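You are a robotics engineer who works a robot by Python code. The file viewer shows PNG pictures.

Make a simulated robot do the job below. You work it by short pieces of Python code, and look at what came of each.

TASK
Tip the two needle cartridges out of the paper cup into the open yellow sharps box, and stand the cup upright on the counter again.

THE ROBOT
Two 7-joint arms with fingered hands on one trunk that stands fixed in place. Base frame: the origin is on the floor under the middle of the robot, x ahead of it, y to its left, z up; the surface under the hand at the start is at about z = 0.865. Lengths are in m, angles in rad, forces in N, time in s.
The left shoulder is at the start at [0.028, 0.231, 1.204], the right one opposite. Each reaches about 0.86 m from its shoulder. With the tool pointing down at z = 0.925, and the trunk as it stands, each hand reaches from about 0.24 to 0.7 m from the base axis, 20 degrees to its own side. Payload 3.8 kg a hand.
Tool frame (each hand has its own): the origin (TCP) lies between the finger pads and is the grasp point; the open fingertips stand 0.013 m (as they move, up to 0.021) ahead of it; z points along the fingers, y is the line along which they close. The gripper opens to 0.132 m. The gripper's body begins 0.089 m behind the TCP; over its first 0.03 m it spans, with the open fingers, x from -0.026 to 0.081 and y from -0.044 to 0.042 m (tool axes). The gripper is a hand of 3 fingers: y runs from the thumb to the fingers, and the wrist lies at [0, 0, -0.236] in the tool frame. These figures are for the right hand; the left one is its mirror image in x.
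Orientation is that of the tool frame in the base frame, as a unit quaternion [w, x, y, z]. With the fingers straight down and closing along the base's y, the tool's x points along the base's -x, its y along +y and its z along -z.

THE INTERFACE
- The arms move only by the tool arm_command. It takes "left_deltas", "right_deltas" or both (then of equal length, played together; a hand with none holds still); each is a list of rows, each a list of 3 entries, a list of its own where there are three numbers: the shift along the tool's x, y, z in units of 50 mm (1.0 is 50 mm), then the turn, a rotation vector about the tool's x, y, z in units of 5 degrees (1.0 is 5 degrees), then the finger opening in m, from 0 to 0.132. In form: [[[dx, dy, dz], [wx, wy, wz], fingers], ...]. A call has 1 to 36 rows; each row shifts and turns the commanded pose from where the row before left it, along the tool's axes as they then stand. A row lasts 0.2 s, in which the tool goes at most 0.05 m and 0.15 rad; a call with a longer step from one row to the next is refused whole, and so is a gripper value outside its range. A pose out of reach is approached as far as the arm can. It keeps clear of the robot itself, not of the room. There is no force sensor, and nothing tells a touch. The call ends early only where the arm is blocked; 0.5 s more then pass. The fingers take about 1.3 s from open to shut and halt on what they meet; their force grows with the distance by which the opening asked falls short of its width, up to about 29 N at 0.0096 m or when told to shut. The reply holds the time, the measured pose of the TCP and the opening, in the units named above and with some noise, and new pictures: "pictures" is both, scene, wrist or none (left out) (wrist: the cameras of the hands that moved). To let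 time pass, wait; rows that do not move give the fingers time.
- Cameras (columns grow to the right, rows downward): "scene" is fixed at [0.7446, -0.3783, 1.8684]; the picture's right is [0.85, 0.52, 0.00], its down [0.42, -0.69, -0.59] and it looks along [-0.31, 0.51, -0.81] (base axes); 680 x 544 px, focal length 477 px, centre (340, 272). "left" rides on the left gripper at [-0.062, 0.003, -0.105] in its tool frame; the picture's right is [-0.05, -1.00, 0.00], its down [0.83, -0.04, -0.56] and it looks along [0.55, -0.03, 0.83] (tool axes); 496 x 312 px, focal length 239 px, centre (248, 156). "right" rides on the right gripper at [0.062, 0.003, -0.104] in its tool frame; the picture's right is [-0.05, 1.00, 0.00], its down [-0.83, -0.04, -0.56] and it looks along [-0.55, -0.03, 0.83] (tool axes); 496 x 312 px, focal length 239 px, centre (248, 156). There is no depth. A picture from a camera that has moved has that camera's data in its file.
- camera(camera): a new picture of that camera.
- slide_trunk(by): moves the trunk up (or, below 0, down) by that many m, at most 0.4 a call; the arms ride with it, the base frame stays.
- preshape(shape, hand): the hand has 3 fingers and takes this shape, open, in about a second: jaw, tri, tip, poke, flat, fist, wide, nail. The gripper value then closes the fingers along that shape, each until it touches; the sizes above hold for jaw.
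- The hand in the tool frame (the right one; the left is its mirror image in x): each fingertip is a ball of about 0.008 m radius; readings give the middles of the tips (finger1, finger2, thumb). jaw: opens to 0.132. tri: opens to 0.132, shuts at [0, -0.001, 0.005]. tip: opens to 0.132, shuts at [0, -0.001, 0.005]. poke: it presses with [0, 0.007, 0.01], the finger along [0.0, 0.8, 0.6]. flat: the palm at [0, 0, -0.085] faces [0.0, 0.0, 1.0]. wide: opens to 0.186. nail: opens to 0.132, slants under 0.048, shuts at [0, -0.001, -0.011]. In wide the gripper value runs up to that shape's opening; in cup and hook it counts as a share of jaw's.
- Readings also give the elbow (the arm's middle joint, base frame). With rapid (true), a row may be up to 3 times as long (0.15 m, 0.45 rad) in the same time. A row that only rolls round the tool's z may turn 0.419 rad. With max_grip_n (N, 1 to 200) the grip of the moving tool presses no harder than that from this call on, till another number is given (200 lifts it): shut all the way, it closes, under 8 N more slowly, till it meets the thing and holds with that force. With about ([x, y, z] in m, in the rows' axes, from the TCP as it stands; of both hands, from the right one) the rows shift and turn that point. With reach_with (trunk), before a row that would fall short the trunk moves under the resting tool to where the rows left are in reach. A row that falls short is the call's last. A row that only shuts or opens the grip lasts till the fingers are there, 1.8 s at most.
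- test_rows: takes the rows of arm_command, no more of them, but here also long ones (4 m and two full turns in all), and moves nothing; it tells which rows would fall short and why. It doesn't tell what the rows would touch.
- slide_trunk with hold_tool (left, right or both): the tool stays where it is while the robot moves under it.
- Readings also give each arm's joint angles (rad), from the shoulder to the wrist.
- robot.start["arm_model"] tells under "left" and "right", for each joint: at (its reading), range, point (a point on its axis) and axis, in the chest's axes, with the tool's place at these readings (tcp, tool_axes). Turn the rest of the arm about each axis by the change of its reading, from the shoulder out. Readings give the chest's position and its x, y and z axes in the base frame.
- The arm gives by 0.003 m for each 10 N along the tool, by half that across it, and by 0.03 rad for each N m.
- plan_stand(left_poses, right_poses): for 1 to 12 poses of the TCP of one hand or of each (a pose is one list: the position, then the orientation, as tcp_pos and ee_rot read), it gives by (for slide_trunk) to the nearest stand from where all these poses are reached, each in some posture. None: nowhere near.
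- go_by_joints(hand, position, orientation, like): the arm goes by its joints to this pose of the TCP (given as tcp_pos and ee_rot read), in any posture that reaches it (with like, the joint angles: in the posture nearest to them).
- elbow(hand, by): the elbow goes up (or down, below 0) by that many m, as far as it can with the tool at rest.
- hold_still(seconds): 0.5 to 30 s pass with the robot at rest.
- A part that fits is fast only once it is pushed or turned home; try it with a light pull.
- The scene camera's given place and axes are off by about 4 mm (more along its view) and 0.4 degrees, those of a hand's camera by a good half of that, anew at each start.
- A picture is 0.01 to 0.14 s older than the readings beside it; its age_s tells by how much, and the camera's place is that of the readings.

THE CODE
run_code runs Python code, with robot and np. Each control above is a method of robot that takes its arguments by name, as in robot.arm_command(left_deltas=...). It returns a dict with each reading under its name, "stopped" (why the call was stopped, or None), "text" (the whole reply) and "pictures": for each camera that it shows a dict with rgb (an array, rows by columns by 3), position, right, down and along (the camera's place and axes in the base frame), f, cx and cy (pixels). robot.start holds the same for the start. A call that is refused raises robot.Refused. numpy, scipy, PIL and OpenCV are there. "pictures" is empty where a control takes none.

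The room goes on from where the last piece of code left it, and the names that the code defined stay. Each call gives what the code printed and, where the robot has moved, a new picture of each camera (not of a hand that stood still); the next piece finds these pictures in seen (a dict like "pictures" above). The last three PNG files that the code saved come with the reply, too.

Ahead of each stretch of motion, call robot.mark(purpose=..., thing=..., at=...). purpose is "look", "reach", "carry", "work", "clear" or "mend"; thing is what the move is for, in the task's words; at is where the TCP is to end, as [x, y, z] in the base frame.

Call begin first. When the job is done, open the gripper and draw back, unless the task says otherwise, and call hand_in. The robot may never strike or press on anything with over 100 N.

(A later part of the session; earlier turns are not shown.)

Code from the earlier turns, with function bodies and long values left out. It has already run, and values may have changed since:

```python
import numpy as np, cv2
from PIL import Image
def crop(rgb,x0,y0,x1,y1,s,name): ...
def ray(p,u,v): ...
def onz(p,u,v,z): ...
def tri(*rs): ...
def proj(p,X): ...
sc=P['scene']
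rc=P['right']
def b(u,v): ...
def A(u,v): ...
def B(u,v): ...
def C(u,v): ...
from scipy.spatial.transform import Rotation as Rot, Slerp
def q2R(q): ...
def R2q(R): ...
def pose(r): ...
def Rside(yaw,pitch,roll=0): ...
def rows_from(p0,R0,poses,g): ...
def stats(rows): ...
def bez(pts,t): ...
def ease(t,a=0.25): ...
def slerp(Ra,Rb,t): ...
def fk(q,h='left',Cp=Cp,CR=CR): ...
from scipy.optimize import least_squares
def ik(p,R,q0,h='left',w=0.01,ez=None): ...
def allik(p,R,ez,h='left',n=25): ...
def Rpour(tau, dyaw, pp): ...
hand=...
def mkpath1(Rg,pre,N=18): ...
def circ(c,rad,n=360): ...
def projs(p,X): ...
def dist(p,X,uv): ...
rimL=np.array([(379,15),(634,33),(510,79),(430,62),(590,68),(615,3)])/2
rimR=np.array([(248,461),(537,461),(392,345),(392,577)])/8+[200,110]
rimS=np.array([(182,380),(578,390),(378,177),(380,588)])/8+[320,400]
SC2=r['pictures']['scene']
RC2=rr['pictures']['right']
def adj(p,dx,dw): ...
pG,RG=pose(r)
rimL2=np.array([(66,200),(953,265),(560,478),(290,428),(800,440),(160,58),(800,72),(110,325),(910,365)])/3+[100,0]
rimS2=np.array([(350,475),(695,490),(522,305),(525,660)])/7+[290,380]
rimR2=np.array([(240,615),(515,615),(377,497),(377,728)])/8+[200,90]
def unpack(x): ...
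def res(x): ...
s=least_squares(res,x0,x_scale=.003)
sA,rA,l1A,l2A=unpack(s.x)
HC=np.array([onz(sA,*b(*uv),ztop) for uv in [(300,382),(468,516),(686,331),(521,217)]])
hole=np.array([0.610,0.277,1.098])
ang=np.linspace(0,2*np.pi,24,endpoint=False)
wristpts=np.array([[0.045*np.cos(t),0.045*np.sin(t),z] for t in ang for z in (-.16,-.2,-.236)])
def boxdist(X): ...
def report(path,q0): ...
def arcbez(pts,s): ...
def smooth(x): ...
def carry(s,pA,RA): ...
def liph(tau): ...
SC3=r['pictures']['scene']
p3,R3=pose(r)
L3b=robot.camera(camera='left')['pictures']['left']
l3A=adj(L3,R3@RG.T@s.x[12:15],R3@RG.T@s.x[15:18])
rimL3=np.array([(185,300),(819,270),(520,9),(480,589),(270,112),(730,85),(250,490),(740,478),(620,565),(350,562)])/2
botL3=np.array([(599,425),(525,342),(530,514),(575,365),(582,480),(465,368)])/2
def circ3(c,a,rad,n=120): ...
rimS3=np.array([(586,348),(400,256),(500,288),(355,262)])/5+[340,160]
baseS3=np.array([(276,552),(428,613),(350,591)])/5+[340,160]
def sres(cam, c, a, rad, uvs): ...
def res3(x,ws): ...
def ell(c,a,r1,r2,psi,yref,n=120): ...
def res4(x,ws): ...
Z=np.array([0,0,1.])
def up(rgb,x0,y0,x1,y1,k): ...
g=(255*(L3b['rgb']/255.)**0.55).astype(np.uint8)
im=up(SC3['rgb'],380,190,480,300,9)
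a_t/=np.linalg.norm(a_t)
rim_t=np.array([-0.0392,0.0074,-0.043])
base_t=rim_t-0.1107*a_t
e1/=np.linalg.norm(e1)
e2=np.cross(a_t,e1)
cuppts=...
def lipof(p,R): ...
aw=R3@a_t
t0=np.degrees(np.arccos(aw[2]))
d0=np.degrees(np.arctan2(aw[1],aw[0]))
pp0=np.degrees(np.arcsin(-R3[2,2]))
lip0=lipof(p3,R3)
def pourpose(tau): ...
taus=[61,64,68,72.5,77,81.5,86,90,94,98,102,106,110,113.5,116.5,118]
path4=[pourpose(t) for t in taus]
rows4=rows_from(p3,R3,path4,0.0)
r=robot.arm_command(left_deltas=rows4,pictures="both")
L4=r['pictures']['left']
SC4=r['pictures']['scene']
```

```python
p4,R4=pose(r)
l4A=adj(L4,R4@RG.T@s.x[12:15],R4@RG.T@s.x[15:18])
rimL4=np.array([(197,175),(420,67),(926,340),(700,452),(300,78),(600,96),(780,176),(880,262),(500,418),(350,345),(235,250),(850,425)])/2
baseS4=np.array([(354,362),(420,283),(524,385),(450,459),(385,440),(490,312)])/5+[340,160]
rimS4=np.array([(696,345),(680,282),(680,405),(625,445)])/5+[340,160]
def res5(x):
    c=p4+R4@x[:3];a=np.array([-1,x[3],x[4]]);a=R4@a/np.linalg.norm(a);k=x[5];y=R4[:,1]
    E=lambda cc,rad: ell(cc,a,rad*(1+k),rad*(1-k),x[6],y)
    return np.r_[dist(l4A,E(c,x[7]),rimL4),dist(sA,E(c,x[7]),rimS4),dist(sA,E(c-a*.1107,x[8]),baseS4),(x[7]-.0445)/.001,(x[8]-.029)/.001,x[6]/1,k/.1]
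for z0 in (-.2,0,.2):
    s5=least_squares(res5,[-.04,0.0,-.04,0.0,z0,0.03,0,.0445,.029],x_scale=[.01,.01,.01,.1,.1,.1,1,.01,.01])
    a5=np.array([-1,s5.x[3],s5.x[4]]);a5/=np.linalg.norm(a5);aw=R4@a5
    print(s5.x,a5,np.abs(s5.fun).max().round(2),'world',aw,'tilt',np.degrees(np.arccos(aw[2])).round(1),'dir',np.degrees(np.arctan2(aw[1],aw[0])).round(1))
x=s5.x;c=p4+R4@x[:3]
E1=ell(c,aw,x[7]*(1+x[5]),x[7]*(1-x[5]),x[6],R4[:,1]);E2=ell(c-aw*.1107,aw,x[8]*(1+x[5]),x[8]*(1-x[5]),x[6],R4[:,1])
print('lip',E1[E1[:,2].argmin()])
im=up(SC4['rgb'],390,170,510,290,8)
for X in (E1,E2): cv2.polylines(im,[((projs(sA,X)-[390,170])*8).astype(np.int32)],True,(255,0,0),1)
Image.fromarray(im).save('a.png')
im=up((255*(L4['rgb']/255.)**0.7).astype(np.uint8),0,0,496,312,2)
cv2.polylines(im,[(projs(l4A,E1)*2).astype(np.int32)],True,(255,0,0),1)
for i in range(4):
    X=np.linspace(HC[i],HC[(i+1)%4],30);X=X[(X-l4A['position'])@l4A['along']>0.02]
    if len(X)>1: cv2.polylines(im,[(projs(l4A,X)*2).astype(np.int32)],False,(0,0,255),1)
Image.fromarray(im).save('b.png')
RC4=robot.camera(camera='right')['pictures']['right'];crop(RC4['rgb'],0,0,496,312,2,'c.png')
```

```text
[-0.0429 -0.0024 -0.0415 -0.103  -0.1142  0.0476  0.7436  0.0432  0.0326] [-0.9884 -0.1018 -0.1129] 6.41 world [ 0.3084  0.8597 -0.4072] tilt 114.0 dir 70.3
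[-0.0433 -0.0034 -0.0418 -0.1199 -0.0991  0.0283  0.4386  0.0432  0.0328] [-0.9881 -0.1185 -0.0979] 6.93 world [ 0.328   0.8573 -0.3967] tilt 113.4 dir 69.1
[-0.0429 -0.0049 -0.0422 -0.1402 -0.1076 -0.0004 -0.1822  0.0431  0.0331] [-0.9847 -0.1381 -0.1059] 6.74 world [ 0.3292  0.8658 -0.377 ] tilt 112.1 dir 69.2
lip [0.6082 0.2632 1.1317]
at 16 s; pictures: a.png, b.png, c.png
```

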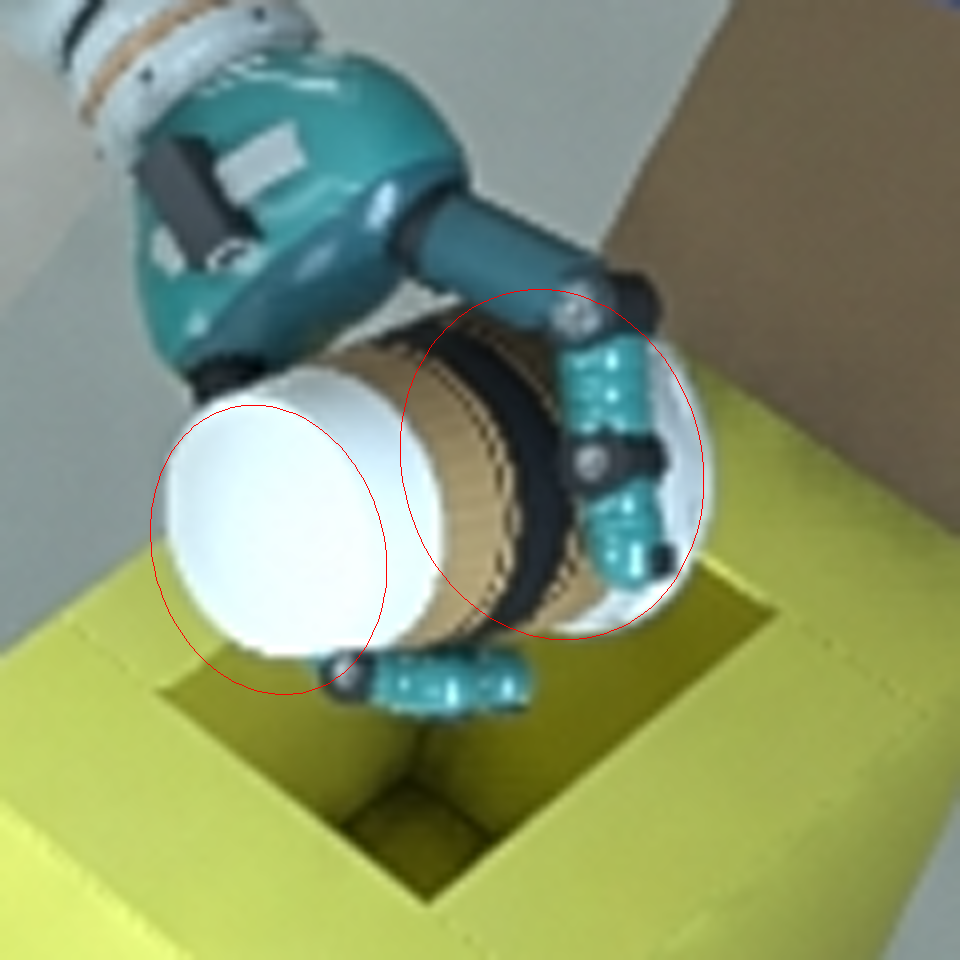

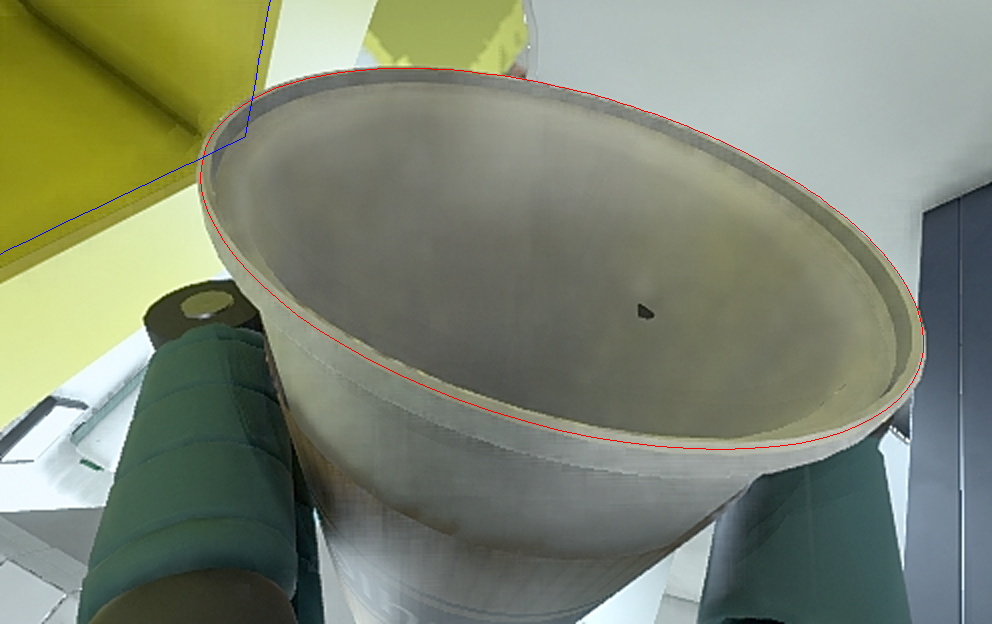

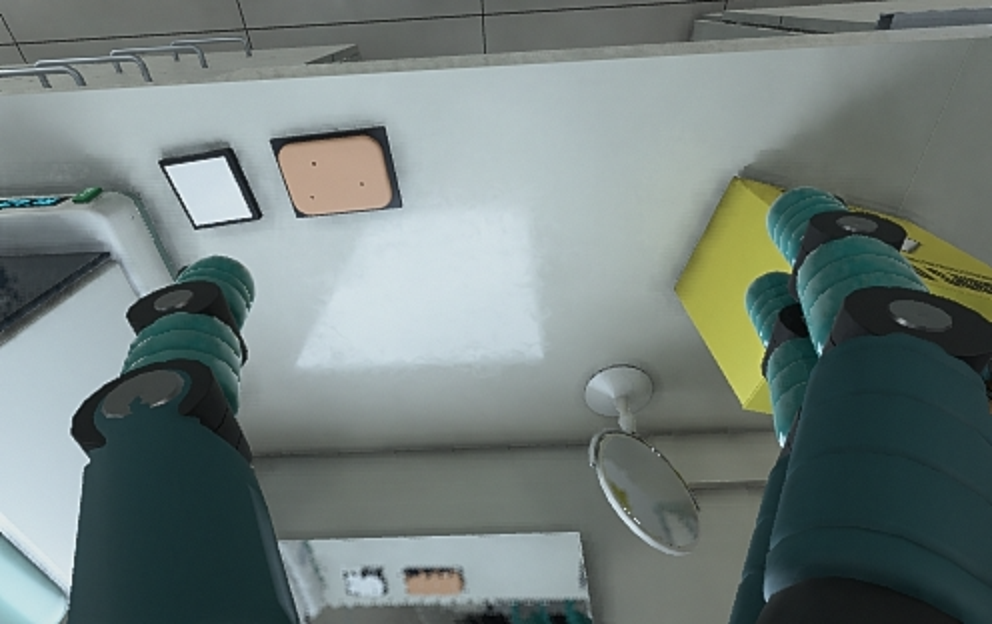

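```python
baseS4=np.array([(165,505),(200,412),(190,590),(240,643),(285,657),(175,455)])/8+[390,170]
rimS4=np.array([(714,480),(690,380),(690,570),(590,632),(660,340)])/8+[390,170]
for z0 in (-.2,0.1):
    s5=least_squares(res5,[-.043,0.0,-.04,-0.1,z0,0.03,0,.0445,.029],x_scale=[.01,.01,.01,.1,.1,.1,1,.01,.01])
    a5=np.array([-1,s5.x[3],s5.x[4]]);a5/=np.linalg.norm(a5);aw=R4@a5
    print(s5.x,a5,np.abs(s5.fun).max().round(2),'world',aw,'tilt',np.degrees(np.arccos(aw[2])).round(1),'dir',np.degrees(np.arctan2(aw[1],aw[0])).round(1))
a_t=a5.copy();rim_t=s5.x[:3].copy();base_t=rim_t-0.1107*a_t
e1=np.cross(a_t,[0,0,1]);e1/=np.linalg.norm(e1);e2=np.cross(a_t,e1)
cuppts=np.r_[[rim_t+0.047*(np.cos(t)*e1+np.sin(t)*e2) for t in ang],[base_t+0.032*(np.cos(t)*e1+np.sin(t)*e2) for t in ang]]
body=np.r_[hand,cuppts,wristpts]
lip4=lipof(p4,R4);print('lip',lip4)
path5=[]
for k in (0.1,0.3,0.55,0.8,0.95,1.0):
    Rk=R4@Rot.from_rotvec([0,0,-np.radians(21)*k]).as_matrix()
    lipk=lip4+k*(np.array([0.608,0.258,1.131])-lip4)
    path5.append((lipk-lipof(np.zeros(3),Rk),Rk))
report([(p4,R4)]+path5,r['left_joint angles'])
rows5=rows_from(p4,R4,path5,0.0);print(stats(rows5),robot.test_rows(left_deltas=rows5)['text'])
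```

```text
[-0.0438 -0.0073 -0.0424 -0.1871 -0.0687  0.0729 -0.493   0.0436  0.0281] [-0.9807 -0.1834 -0.0674] 2.53 world [ 0.3797  0.8578 -0.3463] tilt 110.3 dir 66.1
[-0.0436 -0.0075 -0.0426 -0.1893 -0.0726  0.0706 -0.5371  0.0436  0.0282] [-0.9801 -0.1855 -0.0712] 2.55 world [ 0.3773  0.86   -0.3435] tilt 110.1 dir 66.3
lip [0.6094 0.2661 1.1322]
[0.6312 0.221  1.1805] tilt 110 clr 0.022 top 1.278 [ 1.78  1.53 -1.56  1.87 -2.27  0.12  1.52] 0.0
[0.6321 0.2219 1.1813] tilt 112 clr 0.023 top 1.278 [ 1.78  1.53 -1.57  1.86 -2.24  0.11  1.54] 0.0
[0.6339 0.224  1.1826] tilt 116 clr 0.026 top 1.280 [ 1.8   1.53 -1.59  1.85 -2.19  0.1   1.57] 0.0
[0.6359 0.2267 1.1838] tilt 121 clr 0.029 top 1.281 [ 1.82  1.53 -1.61  1.84 -2.13  0.09  1.6 ] 0.0
[0.6378 0.2296 1.1846] tilt 126 clr 0.028 top 1.282 [ 1.84  1.53 -1.64  1.83 -2.06  0.08  1.63] 0.0
[0.6387 0.2314 1.1848] tilt 129 clr 0.027 top 1.282 [ 1.86  1.53 -1.66  1.82 -2.02  0.07  1.65] 0.0
[0.639  0.232  1.1849] tilt 130 clr 0.026 top 1.282 [ 1.86  1.53 -1.67  1.82 -2.01  0.06  1.66] 0.0
(6, np.float64(0.0036191634680537766), np.float64(0.09162978572970229)) every row is in reach
left fingertips at the last pose, as now bent (base frame): [[0.631, 0.223, 1.162], [0.628, 0.208, 1.181], [0.657, 0.247, 1.201]]
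at 16 s; pictures: scene
```

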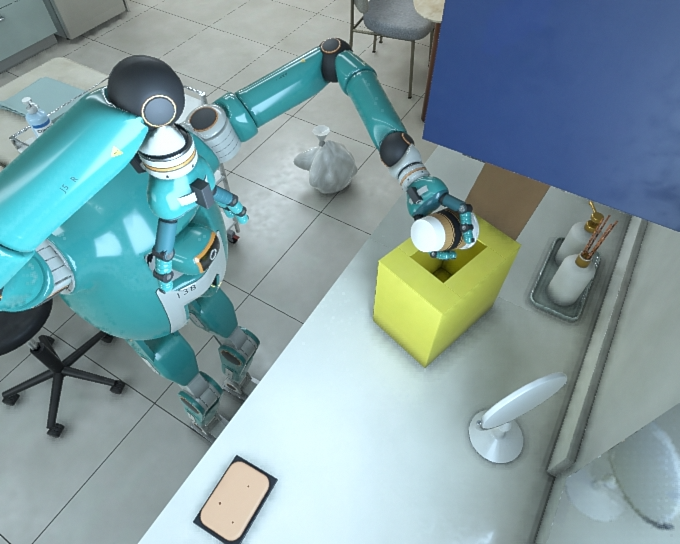

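```python
path5=[]
for k in (0.08,0.24,0.42,0.6,0.77,0.91,1.0):
    Rk=R4@Rot.from_rotvec([0,0,-np.radians(27)*k]).as_matrix()
    lipk=lip4+k*(np.array([0.606,0.257,1.131])-lip4)
    path5.append((lipk-lipof(np.zeros(3),Rk),Rk))
report(path5,r['left_joint angles'])
rows5=rows_from(p4,R4,path5,0.0)+[[[0,0,0],[0,0,0],0.0]]*2
assert min(boxdist(p_+body@R_.T).min() for p_,R_ in path5)>0.018
assert robot.test_rows(left_deltas=rows5)['text'].startswith('every')
robot.mark(purpose="work",thing="tip the needle cartridges out of the paper cup into the sharps box",at=path5[-1][0].tolist())
r=robot.arm_command(left_deltas=rows5,pictures="both")
print(r['text'])
L5=r['pictures']['left']; SC5=r['pictures']['scene']
crop((255*(L5['rgb']/255.)**0.7).astype(np.uint8),0,0,496,312,2,'a.png')
Image.fromarray(up(SC5['rgb'],390,170,510,290,8)).save('b.png')
```

```text
[0.632  0.2221 1.1813] tilt 112 clr 0.024 top 1.278 [ 1.79  1.53 -1.57  1.86 -2.24  0.11  1.54] 0.0
[0.6336 0.2244 1.1827] tilt 116 clr 0.026 top 1.280 [ 1.8   1.53 -1.59  1.85 -2.19  0.1   1.57] 0.0
[0.6352 0.2271 1.1839] tilt 121 clr 0.029 top 1.281 [ 1.82  1.53 -1.61  1.84 -2.13  0.09  1.6 ] 0.0
[0.6366 0.23   1.1847] tilt 126 clr 0.029 top 1.282 [ 1.84  1.54 -1.64  1.83 -2.07  0.08  1.63] 0.0
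[0.6377 0.2329 1.1851] tilt 130 clr 0.026 top 1.282 [ 1.87  1.54 -1.68  1.82 -2.01  0.06  1.65] 0.0
[0.6384 0.2353 1.1851] tilt 133 clr 0.025 top 1.282 [ 1.89  1.54 -1.71  1.82 -1.96  0.05  1.68] 0.0
[0.6387 0.2368 1.1851] tilt 136 clr 0.024 top 1.282 [ 1.91  1.54 -1.73  1.81 -1.93  0.04  1.69] 0.0
time_s: 18.6
left_tcp_pos: [0.6376, 0.238, 1.1855]
left_ee_rot: [0.014, 0.666, -0.414, 0.621]
left_finger_gap: 0.0316
left_shape: jaw
left_fingertips: [[-0.0123, 0.0203, 0.0048], [0.0122, 0.0191, 0.004], [-0.0001, -0.0255, 0.0045]]
left_joint angles: [1.979, 1.55, -1.791, 1.826, -1.92, 0.033, 1.693]
left_elbow: [0.1868, 0.5045, 1.2896]
right_tcp_pos: [0.356, -0.1078, 1.3483]
right_ee_rot: [0.001, 0.001, 1.0, 0.001]
right_finger_gap: 0.1319
right_shape: jaw
right_fingertips: [[0.012, 0.0746, 0.0048], [-0.0117, 0.0737, 0.0045], [-0.0004, -0.0751, 0.0036]]
right_joint angles: [2.576, 0.977, -1.414, 1.375, 2.358, -2.019, -0.428]
right_elbow: [0.2284, -0.3341, 1.4355]
left joints allow a turn about the tool's z of: [5.585, -1.571]
trunk travel left (down, up): [-0.467, 0.014]
chest position: [-0.0012, 0.0002, 1.169]
chest axes: [[0.979, 0.0, -0.2041], [0.0, 1.0, -0.0001], [0.2041, 0.0001, 0.979]]
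at 19 s; pictures: scene, left, a.png, b.png
```

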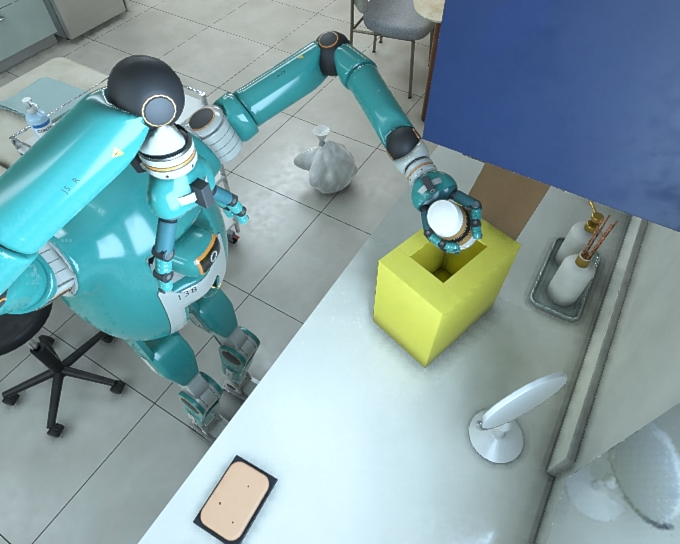

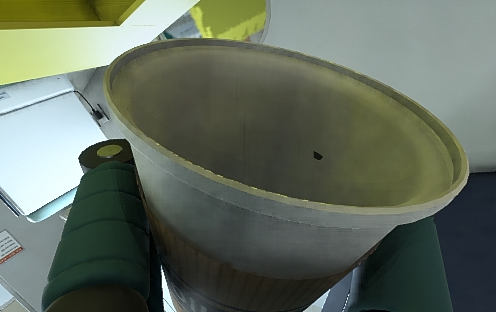

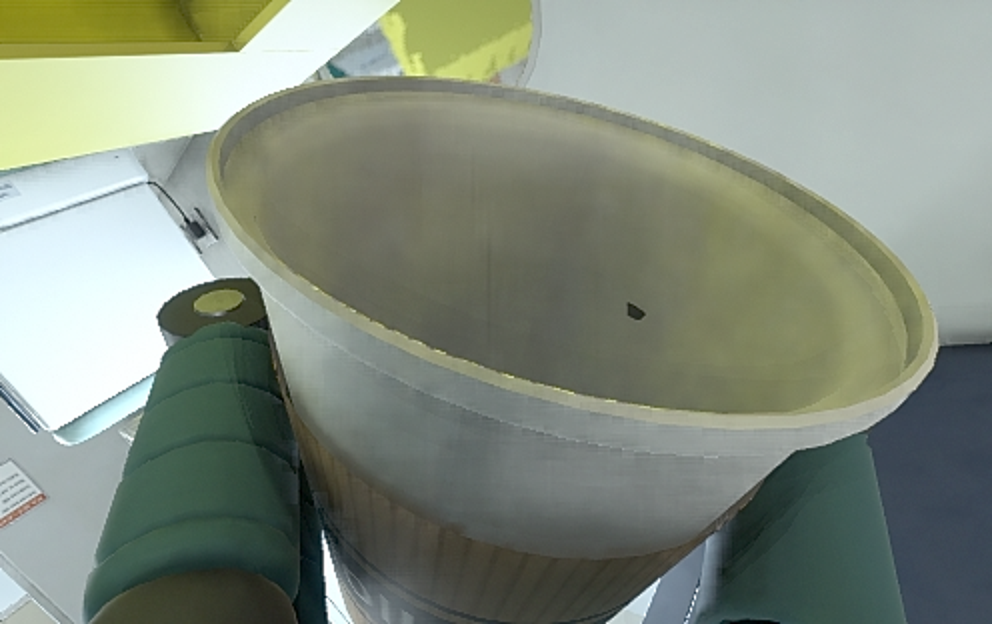

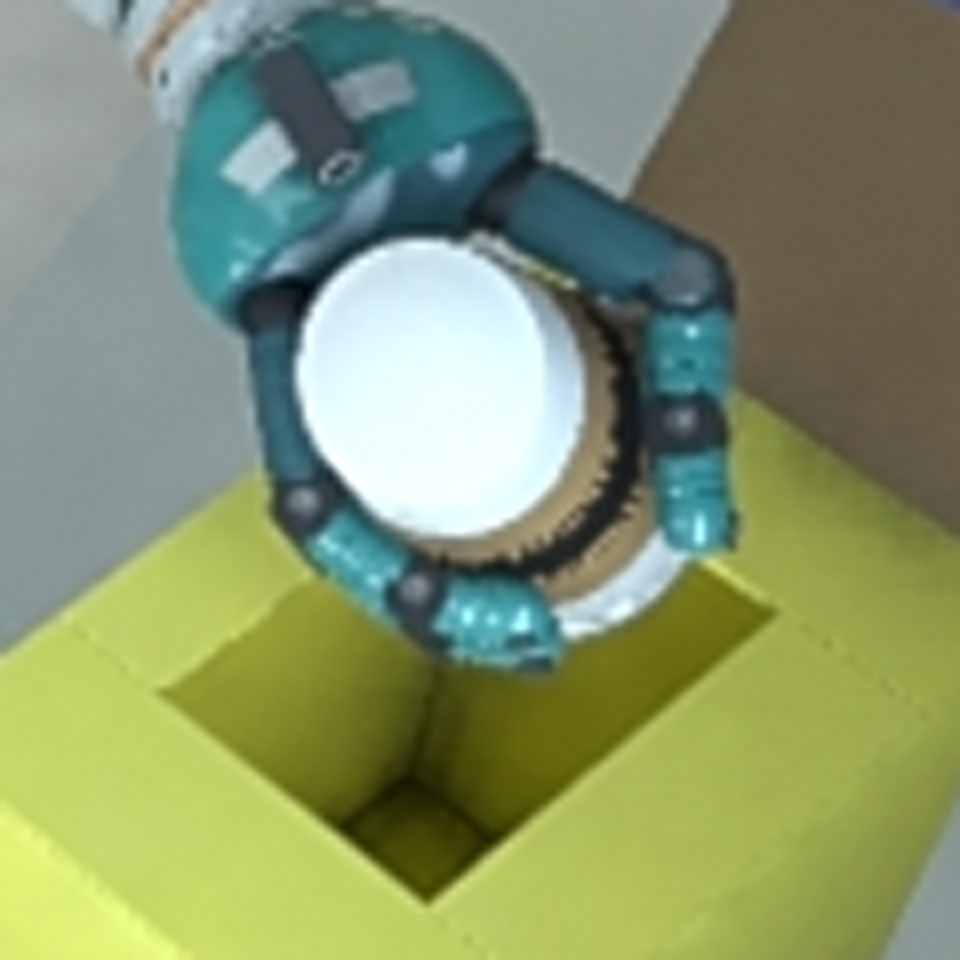

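```python
p5,R5=pose(r)
def lcam(Lp,R): return adj(Lp,R@RG.T@s.x[12:15],R@RG.T@s.x[15:18])
def fitcup(p,R,Lp,rimL_,sc_obs,x0):
    la_=lcam(Lp,R)
    def f(x):
        c=p+R@x[:3];a=np.array([-1,x[3],x[4]]);a=R@a/np.linalg.norm(a);k=x[5];y=R[:,1]
        E=lambda cc,rad: ell(cc,a,rad*(1+k),rad*(1-k),x[6],y)
        o=[dist(la_,E(c,x[7]),rimL_)]
        for cm,kind,uv in sc_obs: o.append(dist(cm,E(c,x[7]) if kind=='rim' else E(c-a*.1107,x[8]),uv)*2)
        return np.concatenate(o+[[(x[7]-.0445)/.001,(x[8]-.029)/.001,x[6]/1,k/.1]])
    o=least_squares(f,x0,x_scale=[.01,.01,.01,.1,.1,.1,1,.01,.01])
    a=np.array([-1,o.x[3],o.x[4]]);a/=np.linalg.norm(a);aw=R@a
    print(o.x,a,np.abs(o.fun).max().round(2),'world',aw,'tilt',np.degrees(np.arccos(aw[2])).round(1))
    return o.x,a
rimL5=np.array([(208,160),(400,76),(938,340),(700,428),(290,90),(600,104),(780,175),(890,265),(500,390),(350,320),(240,232),(860,412)])/2
baseS5=np.array([(298,375),(420,238),(548,385),(450,535),(335,275),(350,490),(515,290),(520,495)])/8+[390,170]
rimS5=np.array([(580,635),(640,615),(685,570)])/8+[390,170]
x5,a5=fitcup(p5,R5,L5,rimL5,[(sA,'base',baseS5),(sA,'rim',rimS5)],s5.x)
a_t=a5.copy();rim_t=x5[:3].copy();base_t=rim_t-0.1107*a_t;print(base_t)
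e1=np.cross(a_t,[0,0,1]);e1/=np.linalg.norm(e1);e2=np.cross(a_t,e1)
cuppts=np.r_[[rim_t+0.047*(np.cos(t)*e1+np.sin(t)*e2) for t in ang],[base_t+0.032*(np.cos(t)*e1+np.sin(t)*e2) for t in ang]]
body=np.r_[hand,cuppts,wristpts]
def Rup(yaw):
    pt=np.arcsin(-a_t[2]);y=np.radians(yaw)
    return Rot.align_vectors([[0,0,1],[np.cos(y)*np.cos(pt),np.sin(y)*np.cos(pt),-np.sin(pt)]],[a_t,[0,0,1]])[0].as_matrix()
def backpath(yaw,foot,N=28):
    Rf=Rup(yaw);pf=foot-Rf@base_t
    pts=[p5,p5+[0,-0.10,0.06],np.array([pf[0]-0.02,-0.10,1.28]),pf+[0,0,0.14],pf]
    out=[]
    for i in range(N):
        t=(i+1)/N
        out.append((arcbez(pts,ease(t,0.3)**1.25),slerp(R5,Rf,ease(min(1,t/0.78),0.15))))
    return out
for yaw in (-5,-12,-20,-30,-45):
    path6=backpath(yaw,np.array([0.646,-0.123,0.8635+0.025]))
    rows6=rows_from(p5,R5,path6+[(path6[-1][0]-[0,0,0.025],path6[-1][1]),(path6[-1][0]-[0,0,0.015]-0.12*path6[-1][1][:,2],path6[-1][1])],0.0)
    print(yaw,stats(rows6[:-2]),min(boxdist(p_+body@R_.T).min() for p_,R_ in path6).round(3),robot.test_rows(left_deltas=rows6)['text'].split('\n')[0])
```

```text
[-0.0445 -0.0028 -0.0415 -0.1109 -0.0353  0.0668  0.2031  0.0424  0.0307] [-0.9933 -0.1101 -0.035 ] 4.01 world [ 0.1465  0.6211 -0.7699] tilt 140.3
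[ 0.0654  0.0094 -0.0377]
-5 (28, np.float64(0.03313111467050685), np.float64(0.13230082019528655)) 0.025 every row is in reach
-12 (28, np.float64(0.03329611027930273), np.float64(0.13268938615519374)) 0.025 every row is in reach
-20 (28, np.float64(0.03347616606573233), np.float64(0.13330607276852824)) 0.025 left hand would fall short: row 17, 18, 19, 20, 21, 22, 23, 24, 25, 26, 27, 28, 29, 30 (row 17: joint 5 at its end (1 is at the shoulder); short by 0.032 m and 0.122 rad; another posture of the arm reaches the last pose; with reach_with the robot looks for a place from which the rows are in reach)
-30 (28, np.float64(0.033683794837234084), np.float64(0.13432972526947262)) 0.025 left hand would fall short: row 16, 17, 18, 19, 20, 21, 22, 23, 24, 25, 26, 27, 28, 29, 30 (row 16: joint 5 at its end (1 is at the shoulder); short by 0.024 m and 0.105 rad; another posture of the arm reaches the last pose; with reach_with the robot looks for a place from which the rows are in reach)
-45 (28, np.float64(0.0339471102885362), np.float64(0.13636957710671618)) 0.025 every row is in reach
at 19 s; pictures: scene
```

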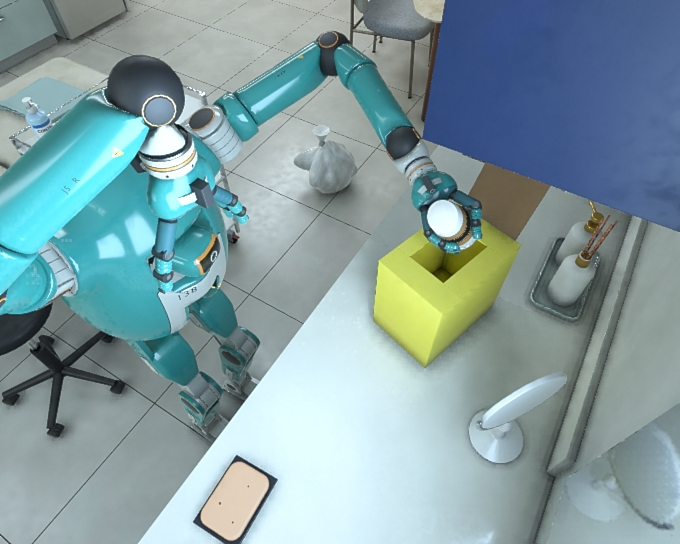

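```python
foot=np.array([0.646,-0.123,0.8635])
def backpath(yaw,foot,N=27):
    Rf=Rup(yaw);pf=foot-Rf@base_t
    pts=[p5,p5+[0,-0.08,0.035],np.array([pf[0]-0.02,-0.09,1.27]),pf+[0,0,0.15],pf]
    out=[]
    for i in range(N):
        t=(i+1)/N
        sgo=0.06*t+0.94*ease(max(0,(t-0.15)/0.85),0.3)
        if i==N-1: sgo=1
        out.append((arcbez(pts,sgo),slerp(R5,Rf,ease(min(1,t/0.76),0.12))))
    return out
path6=backpath(-10,foot+[0,0,0.025])
report(path6,r['left_joint angles'])
print([lipof(*x_).round(3).tolist() for x_ in path6[:10]])
rh=np.array([[0.356+dx,-0.108+dy,z] for dx in(-.028,.028) for dy,z in((.082,1.335),(.06,1.40),(.046,1.45))])
q=np.array(r['left_joint angles']);m=9
for p_,R_ in path6:
    q,_=ik(p_,R_,q);pts=fk(q)[2];seg=np.r_[np.linspace(pts[3],pts[5],20),np.linspace(pts[5],p_,20)]
    m=min(m,np.linalg.norm(seg[:,None]-rh[None],axis=2).min())
print('axis distance to right hand',m)
rows6=rows_from(p5,R5,path6,0.0);print(stats(rows6))
print(robot.test_rows(left_deltas=rows_from(p5,R5,path6+[(path6[-1][0]-[0,0,0.025],path6[-1][1]),(path6[-1][0]-[0,0,0.015]-0.13*path6[-1][1][:,2],path6[-1][1])],0.0))['text'])
```

```text
[0.6376 0.2369 1.186 ] tilt 139 clr 0.026 top 1.285 [ 1.94  1.54 -1.77  1.82 -1.95  0.04  1.69] 0.0
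[0.6376 0.2358 1.1865] tilt 134 clr 0.030 top 1.288 [ 1.93  1.54 -1.73  1.83 -2.01  0.08  1.67] 0.0
[0.6376 0.2347 1.1869] tilt 127 clr 0.033 top 1.292 [ 1.92  1.54 -1.71  1.84 -2.1   0.14  1.63] 0.0
[0.6376 0.2335 1.1874] tilt 119 clr 0.032 top 1.296 [ 1.93  1.53 -1.7   1.86 -2.18  0.2   1.59] 0.0
[0.6377 0.2305 1.1886] tilt 111 clr 0.033 top 1.300 [ 1.94  1.52 -1.69  1.88 -2.26  0.25  1.55] 0.0
[0.6379 0.223  1.1914] tilt 103 clr 0.036 top 1.304 [ 1.95  1.5  -1.68  1.9  -2.34  0.32  1.51] 0.0
[0.6384 0.2111 1.1954] tilt  96 clr 0.041 top 1.308 [ 1.98  1.47 -1.68  1.92 -2.41  0.4   1.47] 0.0
[0.6393 0.1946 1.2002] tilt  88 clr 0.048 top 1.312 [ 2.    1.43 -1.68  1.94 -2.47  0.49  1.42] 0.0
[0.6407 0.1734 1.2053] tilt  80 clr 0.054 top 1.316 [ 2.04  1.37 -1.69  1.95 -2.52  0.58  1.37] 0.0
[0.6429 0.1474 1.21  ] tilt  72 clr 0.055 top 1.318 [ 2.07  1.29 -1.71  1.95 -2.56  0.67  1.33] 0.0
[0.6458 0.1166 1.2133] tilt  65 clr 0.060 top 1.318 [ 2.11  1.2  -1.72  1.94 -2.6   0.77  1.28] 0.0
[0.6492 0.0836 1.2141] tilt  57 clr 0.070 top 1.315 [ 2.14  1.09 -1.75  1.91 -2.63  0.85  1.23] 0.0
[0.653  0.0508 1.2116] tilt  49 clr 0.084 top 1.309 [ 2.17  0.97 -1.77  1.86 -2.66  0.93  1.17] 0.0
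[0.6571 0.0185 1.2053] tilt  41 clr 0.097 top 1.307 [ 2.19  0.86 -1.81  1.81 -2.69  0.99  1.12] 0.0
[ 0.6615 -0.0126  1.1946] tilt  33 clr 0.109 top 1.298 [ 2.2   0.74 -1.84  1.74 -2.71  1.03  1.06] 0.0
[ 0.6659 -0.0414  1.1789] tilt  26 clr 0.121 top 1.282 [ 2.2   0.62 -1.88  1.67 -2.74  1.07  1.01] 0.0
[ 0.6702 -0.0669  1.1583] tilt  18 clr 0.134 top 1.260 [ 2.18  0.51 -1.93  1.58 -2.78  1.1   0.95] 0.0
[ 0.6741 -0.0881  1.1331] tilt  10 clr 0.147 top 1.232 [ 2.16  0.4  -1.98  1.5  -2.81  1.13  0.9 ] 0.0
[ 0.6776 -0.1046  1.1046] tilt   4 clr 0.158 top 1.199 [ 2.12  0.31 -2.03  1.41 -2.85  1.14  0.86] 0.0
[ 0.6804 -0.1165  1.0738] tilt   0 clr 0.169 top 1.166 [ 2.09  0.21 -2.1   1.33 -2.86  1.14  0.88] 0.0
[ 0.6824 -0.1242  1.0435] tilt   0 clr 0.177 top 1.135 [ 2.05  0.14 -2.16  1.25 -2.86  1.13  0.93] 0.0
[ 0.6837 -0.1284  1.0171] tilt   0 clr 0.181 top 1.109 [ 2.01  0.08 -2.21  1.17 -2.86  1.12  0.97] 0.0
[ 0.6844 -0.1306  0.9952] tilt   0 clr 0.183 top 1.087 [ 1.98  0.03 -2.25  1.11 -2.86  1.11  1.  ] 0.0
[ 0.6848 -0.1315  0.9777] tilt   0 clr 0.184 top 1.070 [ 1.94 -0.01 -2.29  1.06 -2.86  1.11  1.03] 0.0
[ 0.6849 -0.1319  0.9649] tilt   0 clr 0.184 top 1.057 [ 1.92 -0.03 -2.31  1.03 -2.86  1.1   1.04] 0.0
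[ 0.685  -0.132   0.9567] tilt   0 clr 0.184 top 1.049 [ 1.9  -0.05 -2.33  1.   -2.86  1.09  1.05] 0.0
[ 0.685  -0.132   0.9532] tilt   0 clr 0.184 top 1.045 [ 1.89 -0.05 -2.34  0.99 -2.86  1.09  1.06] 0.0
[[0.603, 0.253, 1.132], [0.604, 0.257, 1.132], [0.606, 0.262, 1.134], [0.608, 0.268, 1.137], [0.611, 0.272, 1.141], [0.613, 0.27, 1.148], [0.616, 0.264, 1.157], [0.619, 0.252, 1.168], [0.622, 0.235, 1.179], [0.626, 0.212, 1.191]]
axis distance to right hand 0.12661227634768613
(27, np.float64(0.03315351964099222), np.float64(0.13628143781626562))
every row is in reach
left fingertips at the last pose, as now bent (base frame): [[0.566, -0.092, 0.953], [0.564, -0.096, 0.929], [0.557, -0.138, 0.946]]
at 19 s; pictures: scene
```

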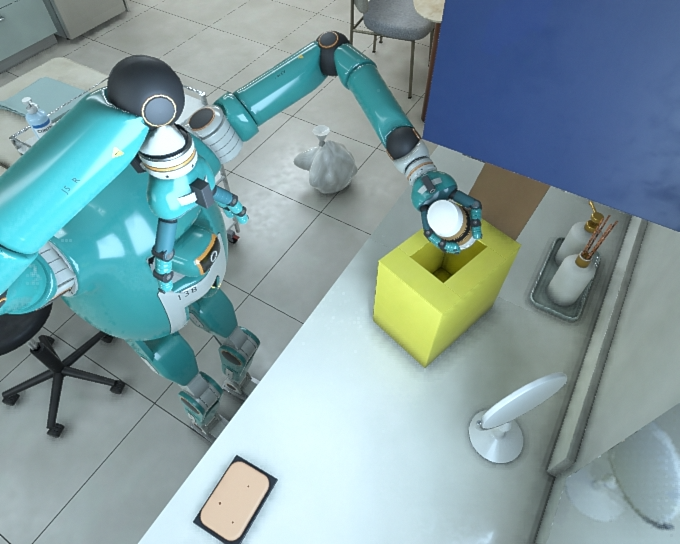

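```python
path6=backpath(-5,foot+[0,0,0.025])
q=np.array(r['left_joint angles']);m=9
for p_,R_ in path6:
    q,_=ik(p_,R_,q);pts=fk(q)[2];seg=np.r_[np.linspace(pts[3],pts[5],20),np.linspace(pts[5],p_,20)]
    m=min(m,np.linalg.norm(seg[:,None]-rh[None],axis=2).min())
print(m,q)
rows6=rows_from(p5,R5,path6,0.0);st=stats(rows6);print(st)
assert m>0.11 and st[2]<0.149 and min(boxdist(p_+body@R_.T).min() for p_,R_ in path6)>0.02
assert robot.test_rows(left_deltas=rows6)['text'].startswith('every')
robot.mark(purpose="carry",thing="paper cup back to the counter",at=(path6[-1][0]-[0,0,0.025]).tolist())
r=robot.arm_command(left_deltas=rows6,pictures="both")
print(r['text'])
L6=r['pictures']['left']; SC6=r['pictures']['scene']
crop(L6['rgb'],0,0,496,312,2,'a.png')
Image.fromarray(up(SC6['rgb'],310,385,430,505,8)).save('b.png')
RC6=robot.camera(camera='right')['pictures']['right'];Image.fromarray(up(RC6['rgb'],195,110,305,220,8)).save('c.png')
```

```text
0.11408550613649271 [ 1.8259 -0.0566 -2.2109  0.9216 -2.8623  1.1478  0.9155]
(27, np.float64(0.03302526995601731), np.float64(0.1360110106606244))
time_s: 24.2
left_tcp_pos: [0.6871, -0.13, 0.9532]
left_ee_rot: [0.691, -0.013, 0.72, -0.069]
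left_finger_gap: 0.031
left_shape: jaw
left_fingertips: [[-0.0123, 0.0203, 0.0048], [0.0122, 0.0191, 0.004], [-0.0001, -0.0255, 0.0045]]
left_joint angles: [1.819, -0.066, -2.206, 0.899, -2.857, 1.14, 0.909]
left_elbow: [0.3234, 0.0875, 1.1438]
right_tcp_pos: [0.3557, -0.1079, 1.3484]
right_ee_rot: [0.001, 0.001, 1.0, 0.001]
right_finger_gap: 0.1319
right_shape: jaw
right_fingertips: [[0.012, 0.0746, 0.0048], [-0.0117, 0.0737, 0.0045], [-0.0004, -0.0751, 0.0036]]
right_joint angles: [2.553, 0.976, -1.419, 1.379, 2.354, -2.009, -0.436]
right_elbow: [0.227, -0.3358, 1.438]
left joints allow a turn about the tool's z of: [4.014, -2.094]
trunk travel left (down, up): [-0.467, 0.014]
chest position: [-0.0053, 0.0002, 1.1728]
chest axes: [[0.9822, 0.0, -0.1878], [0.0, 1.0, 0.0], [0.1878, 0.0, 0.9822]]
at 24 s; pictures: scene, left, a.png, b.png, c.png
```

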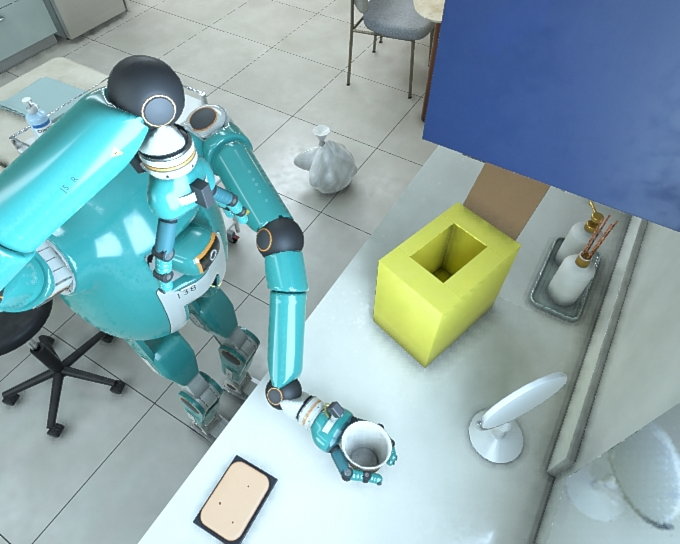

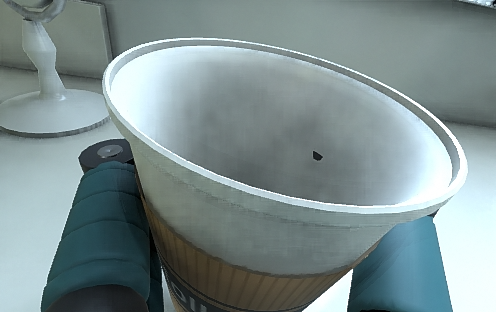

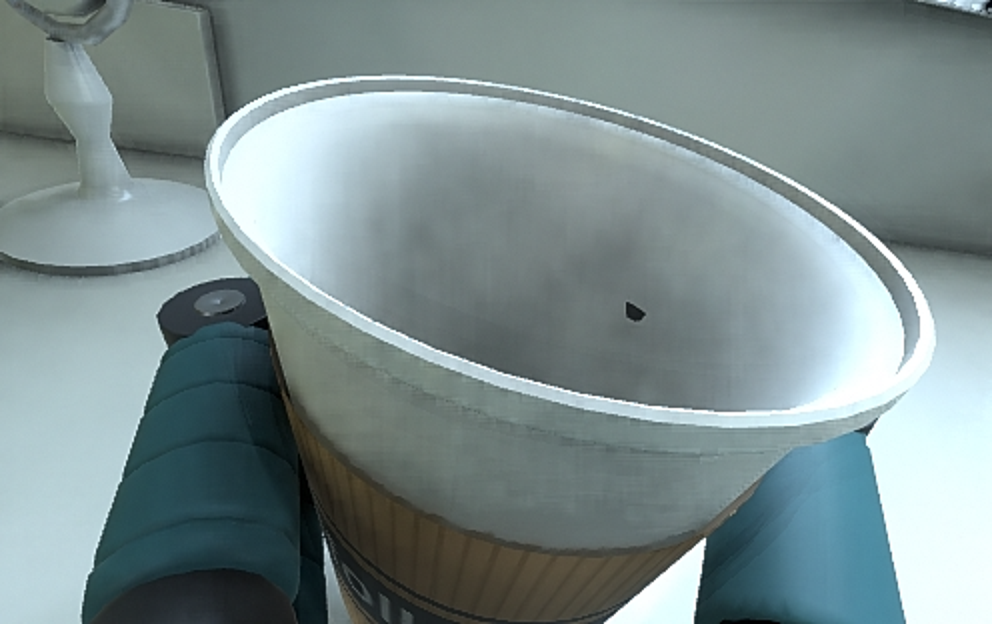

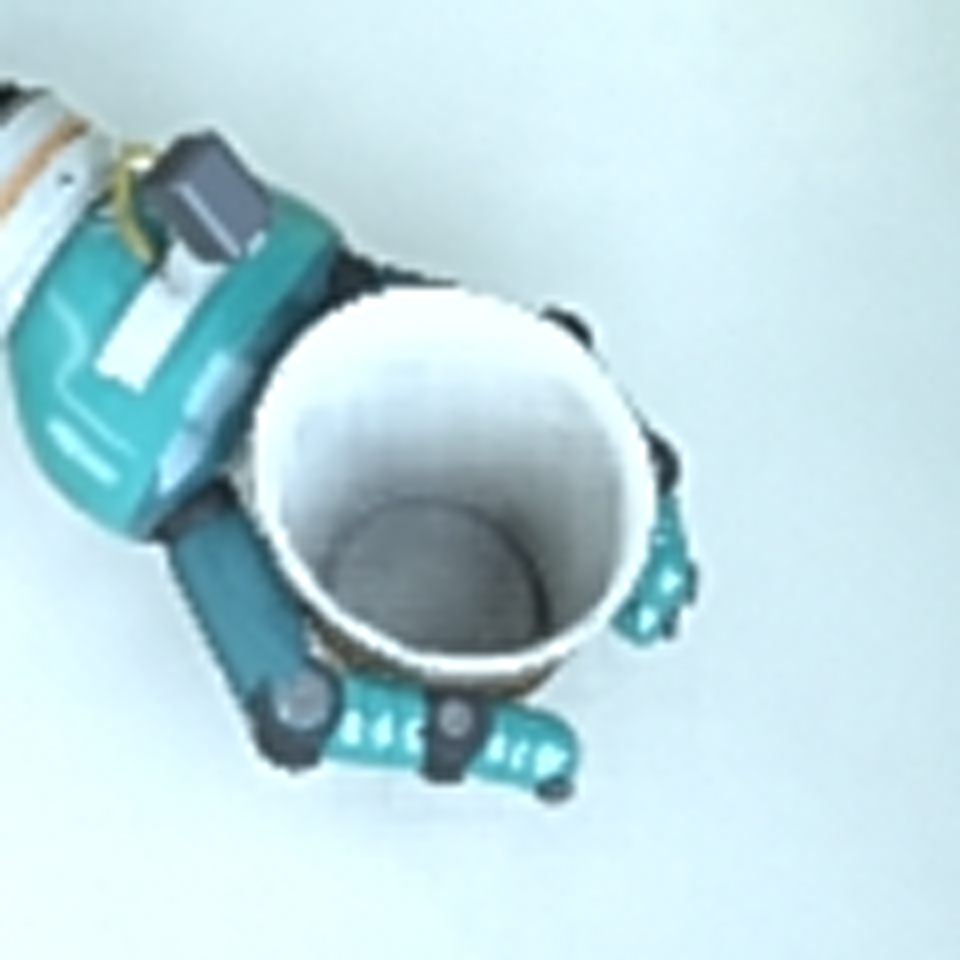

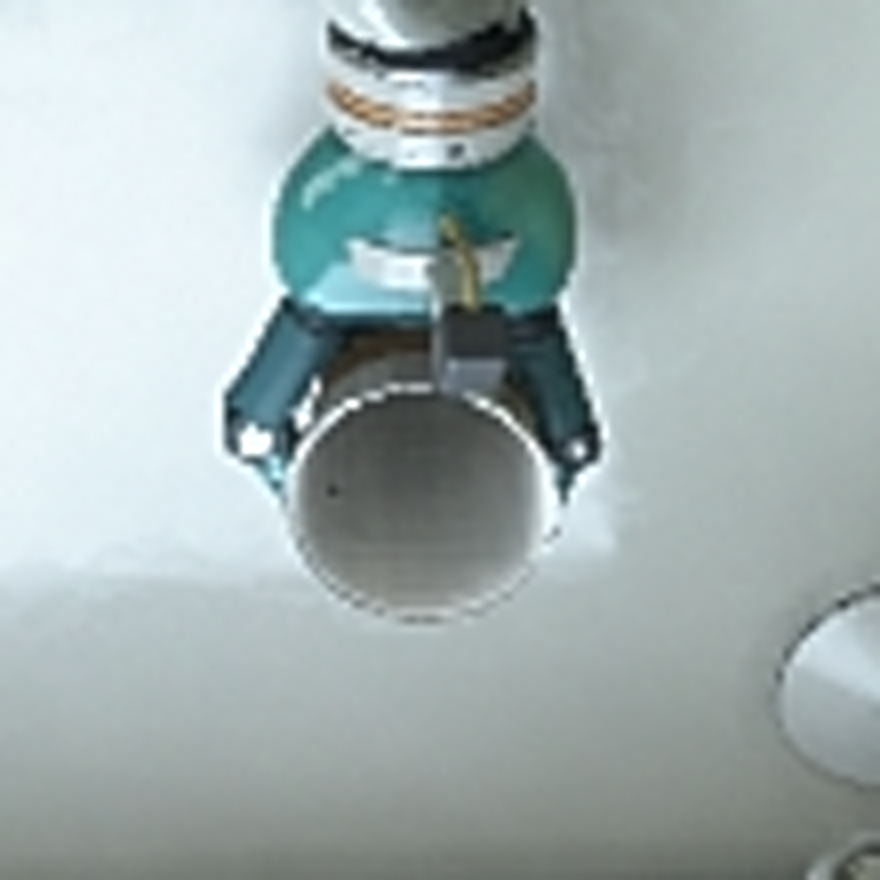

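```python
p6,R6=pose(r)
rimL6=np.array([(205,165),(400,75),(934,340),(740,428),(290,88),(600,104),(780,177),(890,268),(500,388),(350,322),(235,235),(860,410)])/2
rimS6=np.array([(253,450),(420,286),(657,500),(470,673),(310,325),(590,350),(610,615),(310,615)])/8+[310,385]
rimR6=np.array([(283,500),(562,505),(420,381),(420,624),(320,585),(520,590),(325,415)])/8+[195,110]
x6,a6=fitcup(p6,R6,L6,rimL6,[(sA,'rim',rimS6),(rA,'rim',rimR6)],x5)
# floor direction from the scene view, calibrated on the start picture
flo0=np.array([(245,505),(362,392),(478,510),(280,425),(445,425)])/8+[320,400]
flo6=np.array([(322,590),(430,500),(548,605),(355,530),(510,535)])/8+[310,385]
def floorfit(uv,z):
    X=np.array([onz(sA,*w,z) for w in uv])[:,:2]
    o=least_squares(lambda x:np.linalg.norm(X-x[:2],axis=1)-x[2],[*X.mean(0),.03]);return o.x
c6=p6+R6@x6[:3];print('rim centre',c6,'foot',c6-0.1107*R6@a6)
print('floor start',floorfit(flo0,0.869),'rim start',s.x[18:21]);print('floor now',floorfit(flo6,c6[2]-0.105))
```

```text
[-0.0443 -0.0042 -0.0428 -0.1463 -0.0432  0.0313 -0.0533  0.0434  0.029 ] [-0.9886 -0.1447 -0.0427] 3.01 world [-0.0086 -0.0271  0.9996] tilt 1.6
rim centre [ 0.6462 -0.1256  0.9992] foot [ 0.6471 -0.1226  0.8885]
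floor start [ 0.6479 -0.1233  0.0293] rim start [ 0.6457 -0.1223  0.9742]
floor now [ 0.647  -0.1284  0.0282]
at 24 s; pictures: none, as the robot has not moved
```

```python
pD=p6+[0,0,-0.0258]
path7=[(p6+(pD-p6)*k,R6) for k in (0.2,0.52,0.78,0.93,1.0)]
rows7=rows_from(p6,R6,path7,0.0)
t=robot.test_rows(left_deltas=rows7)['text'];print(t);assert t.startswith('every')
robot.mark(purpose="carry",thing="paper cup back to the counter",at=pD.tolist())
r=robot.arm_command(left_deltas=rows7,pictures="none");print(r['left_tcp_pos'],r['stopped'],r['left_finger_gap'])
assert r['stopped'] is None and abs(r['left_tcp_pos'][2]-pD[2])<0.003
robot.mark(purpose="clear",thing="paper cup",at=(pD-0.15*R6[:,2]+[0,0,0.05]).tolist())
r=robot.arm_command(left_deltas=[[[0,0,0],[0,0,0],0.132]],pictures="both")
print(r['text'])
L7=r['pictures']['left']; SC7=r['pictures']['scene']
Image.fromarray(up(SC7['rgb'],310,385,430,505,8)).save('b.png')
```

```text
every row is in reach
left fingertips at the last pose, as now bent (base frame): [[0.694, -0.11, 0.938], [0.691, -0.114, 0.914], [0.688, -0.157, 0.931]]
[0.6855, -0.1303, 0.9302] None 0.0282
time_s: 27.4
left_tcp_pos: [0.6862, -0.1313, 0.9267]
left_ee_rot: [0.691, -0.013, 0.72, -0.068]
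left_finger_gap: 0.1309
left_shape: jaw
left_fingertips: [[-0.0113, 0.0728, 0.0051], [0.0117, 0.0742, 0.0054], [0.0002, -0.0747, 0.0042]]
left_joint angles: [1.745, -0.115, -2.236, 0.796, -2.88, 1.112, 0.922]
left_elbow: [0.3151, 0.0792, 1.1187]
right_tcp_pos: [0.3557, -0.1079, 1.3484]
right_ee_rot: [0.001, 0.001, 1.0, 0.001]
right_finger_gap: 0.1319
right_shape: jaw
right_fingertips: [[0.012, 0.0746, 0.0048], [-0.0117, 0.0737, 0.0045], [-0.0004, -0.0751, 0.0036]]
right_joint angles: [2.553, 0.976, -1.419, 1.379, 2.354, -2.009, -0.436]
right_elbow: [0.227, -0.3358, 1.438]
left joints allow a turn about the tool's z of: [4.014, -2.094]
trunk travel left (down, up): [-0.467, 0.014]
chest position: [-0.0054, 0.0002, 1.1728]
chest axes: [[0.9822, 0.0, -0.1877], [0.0, 1.0, 0.0], [0.1877, 0.0, 0.9822]]
at 27 s; pictures: scene, left, b.png
```

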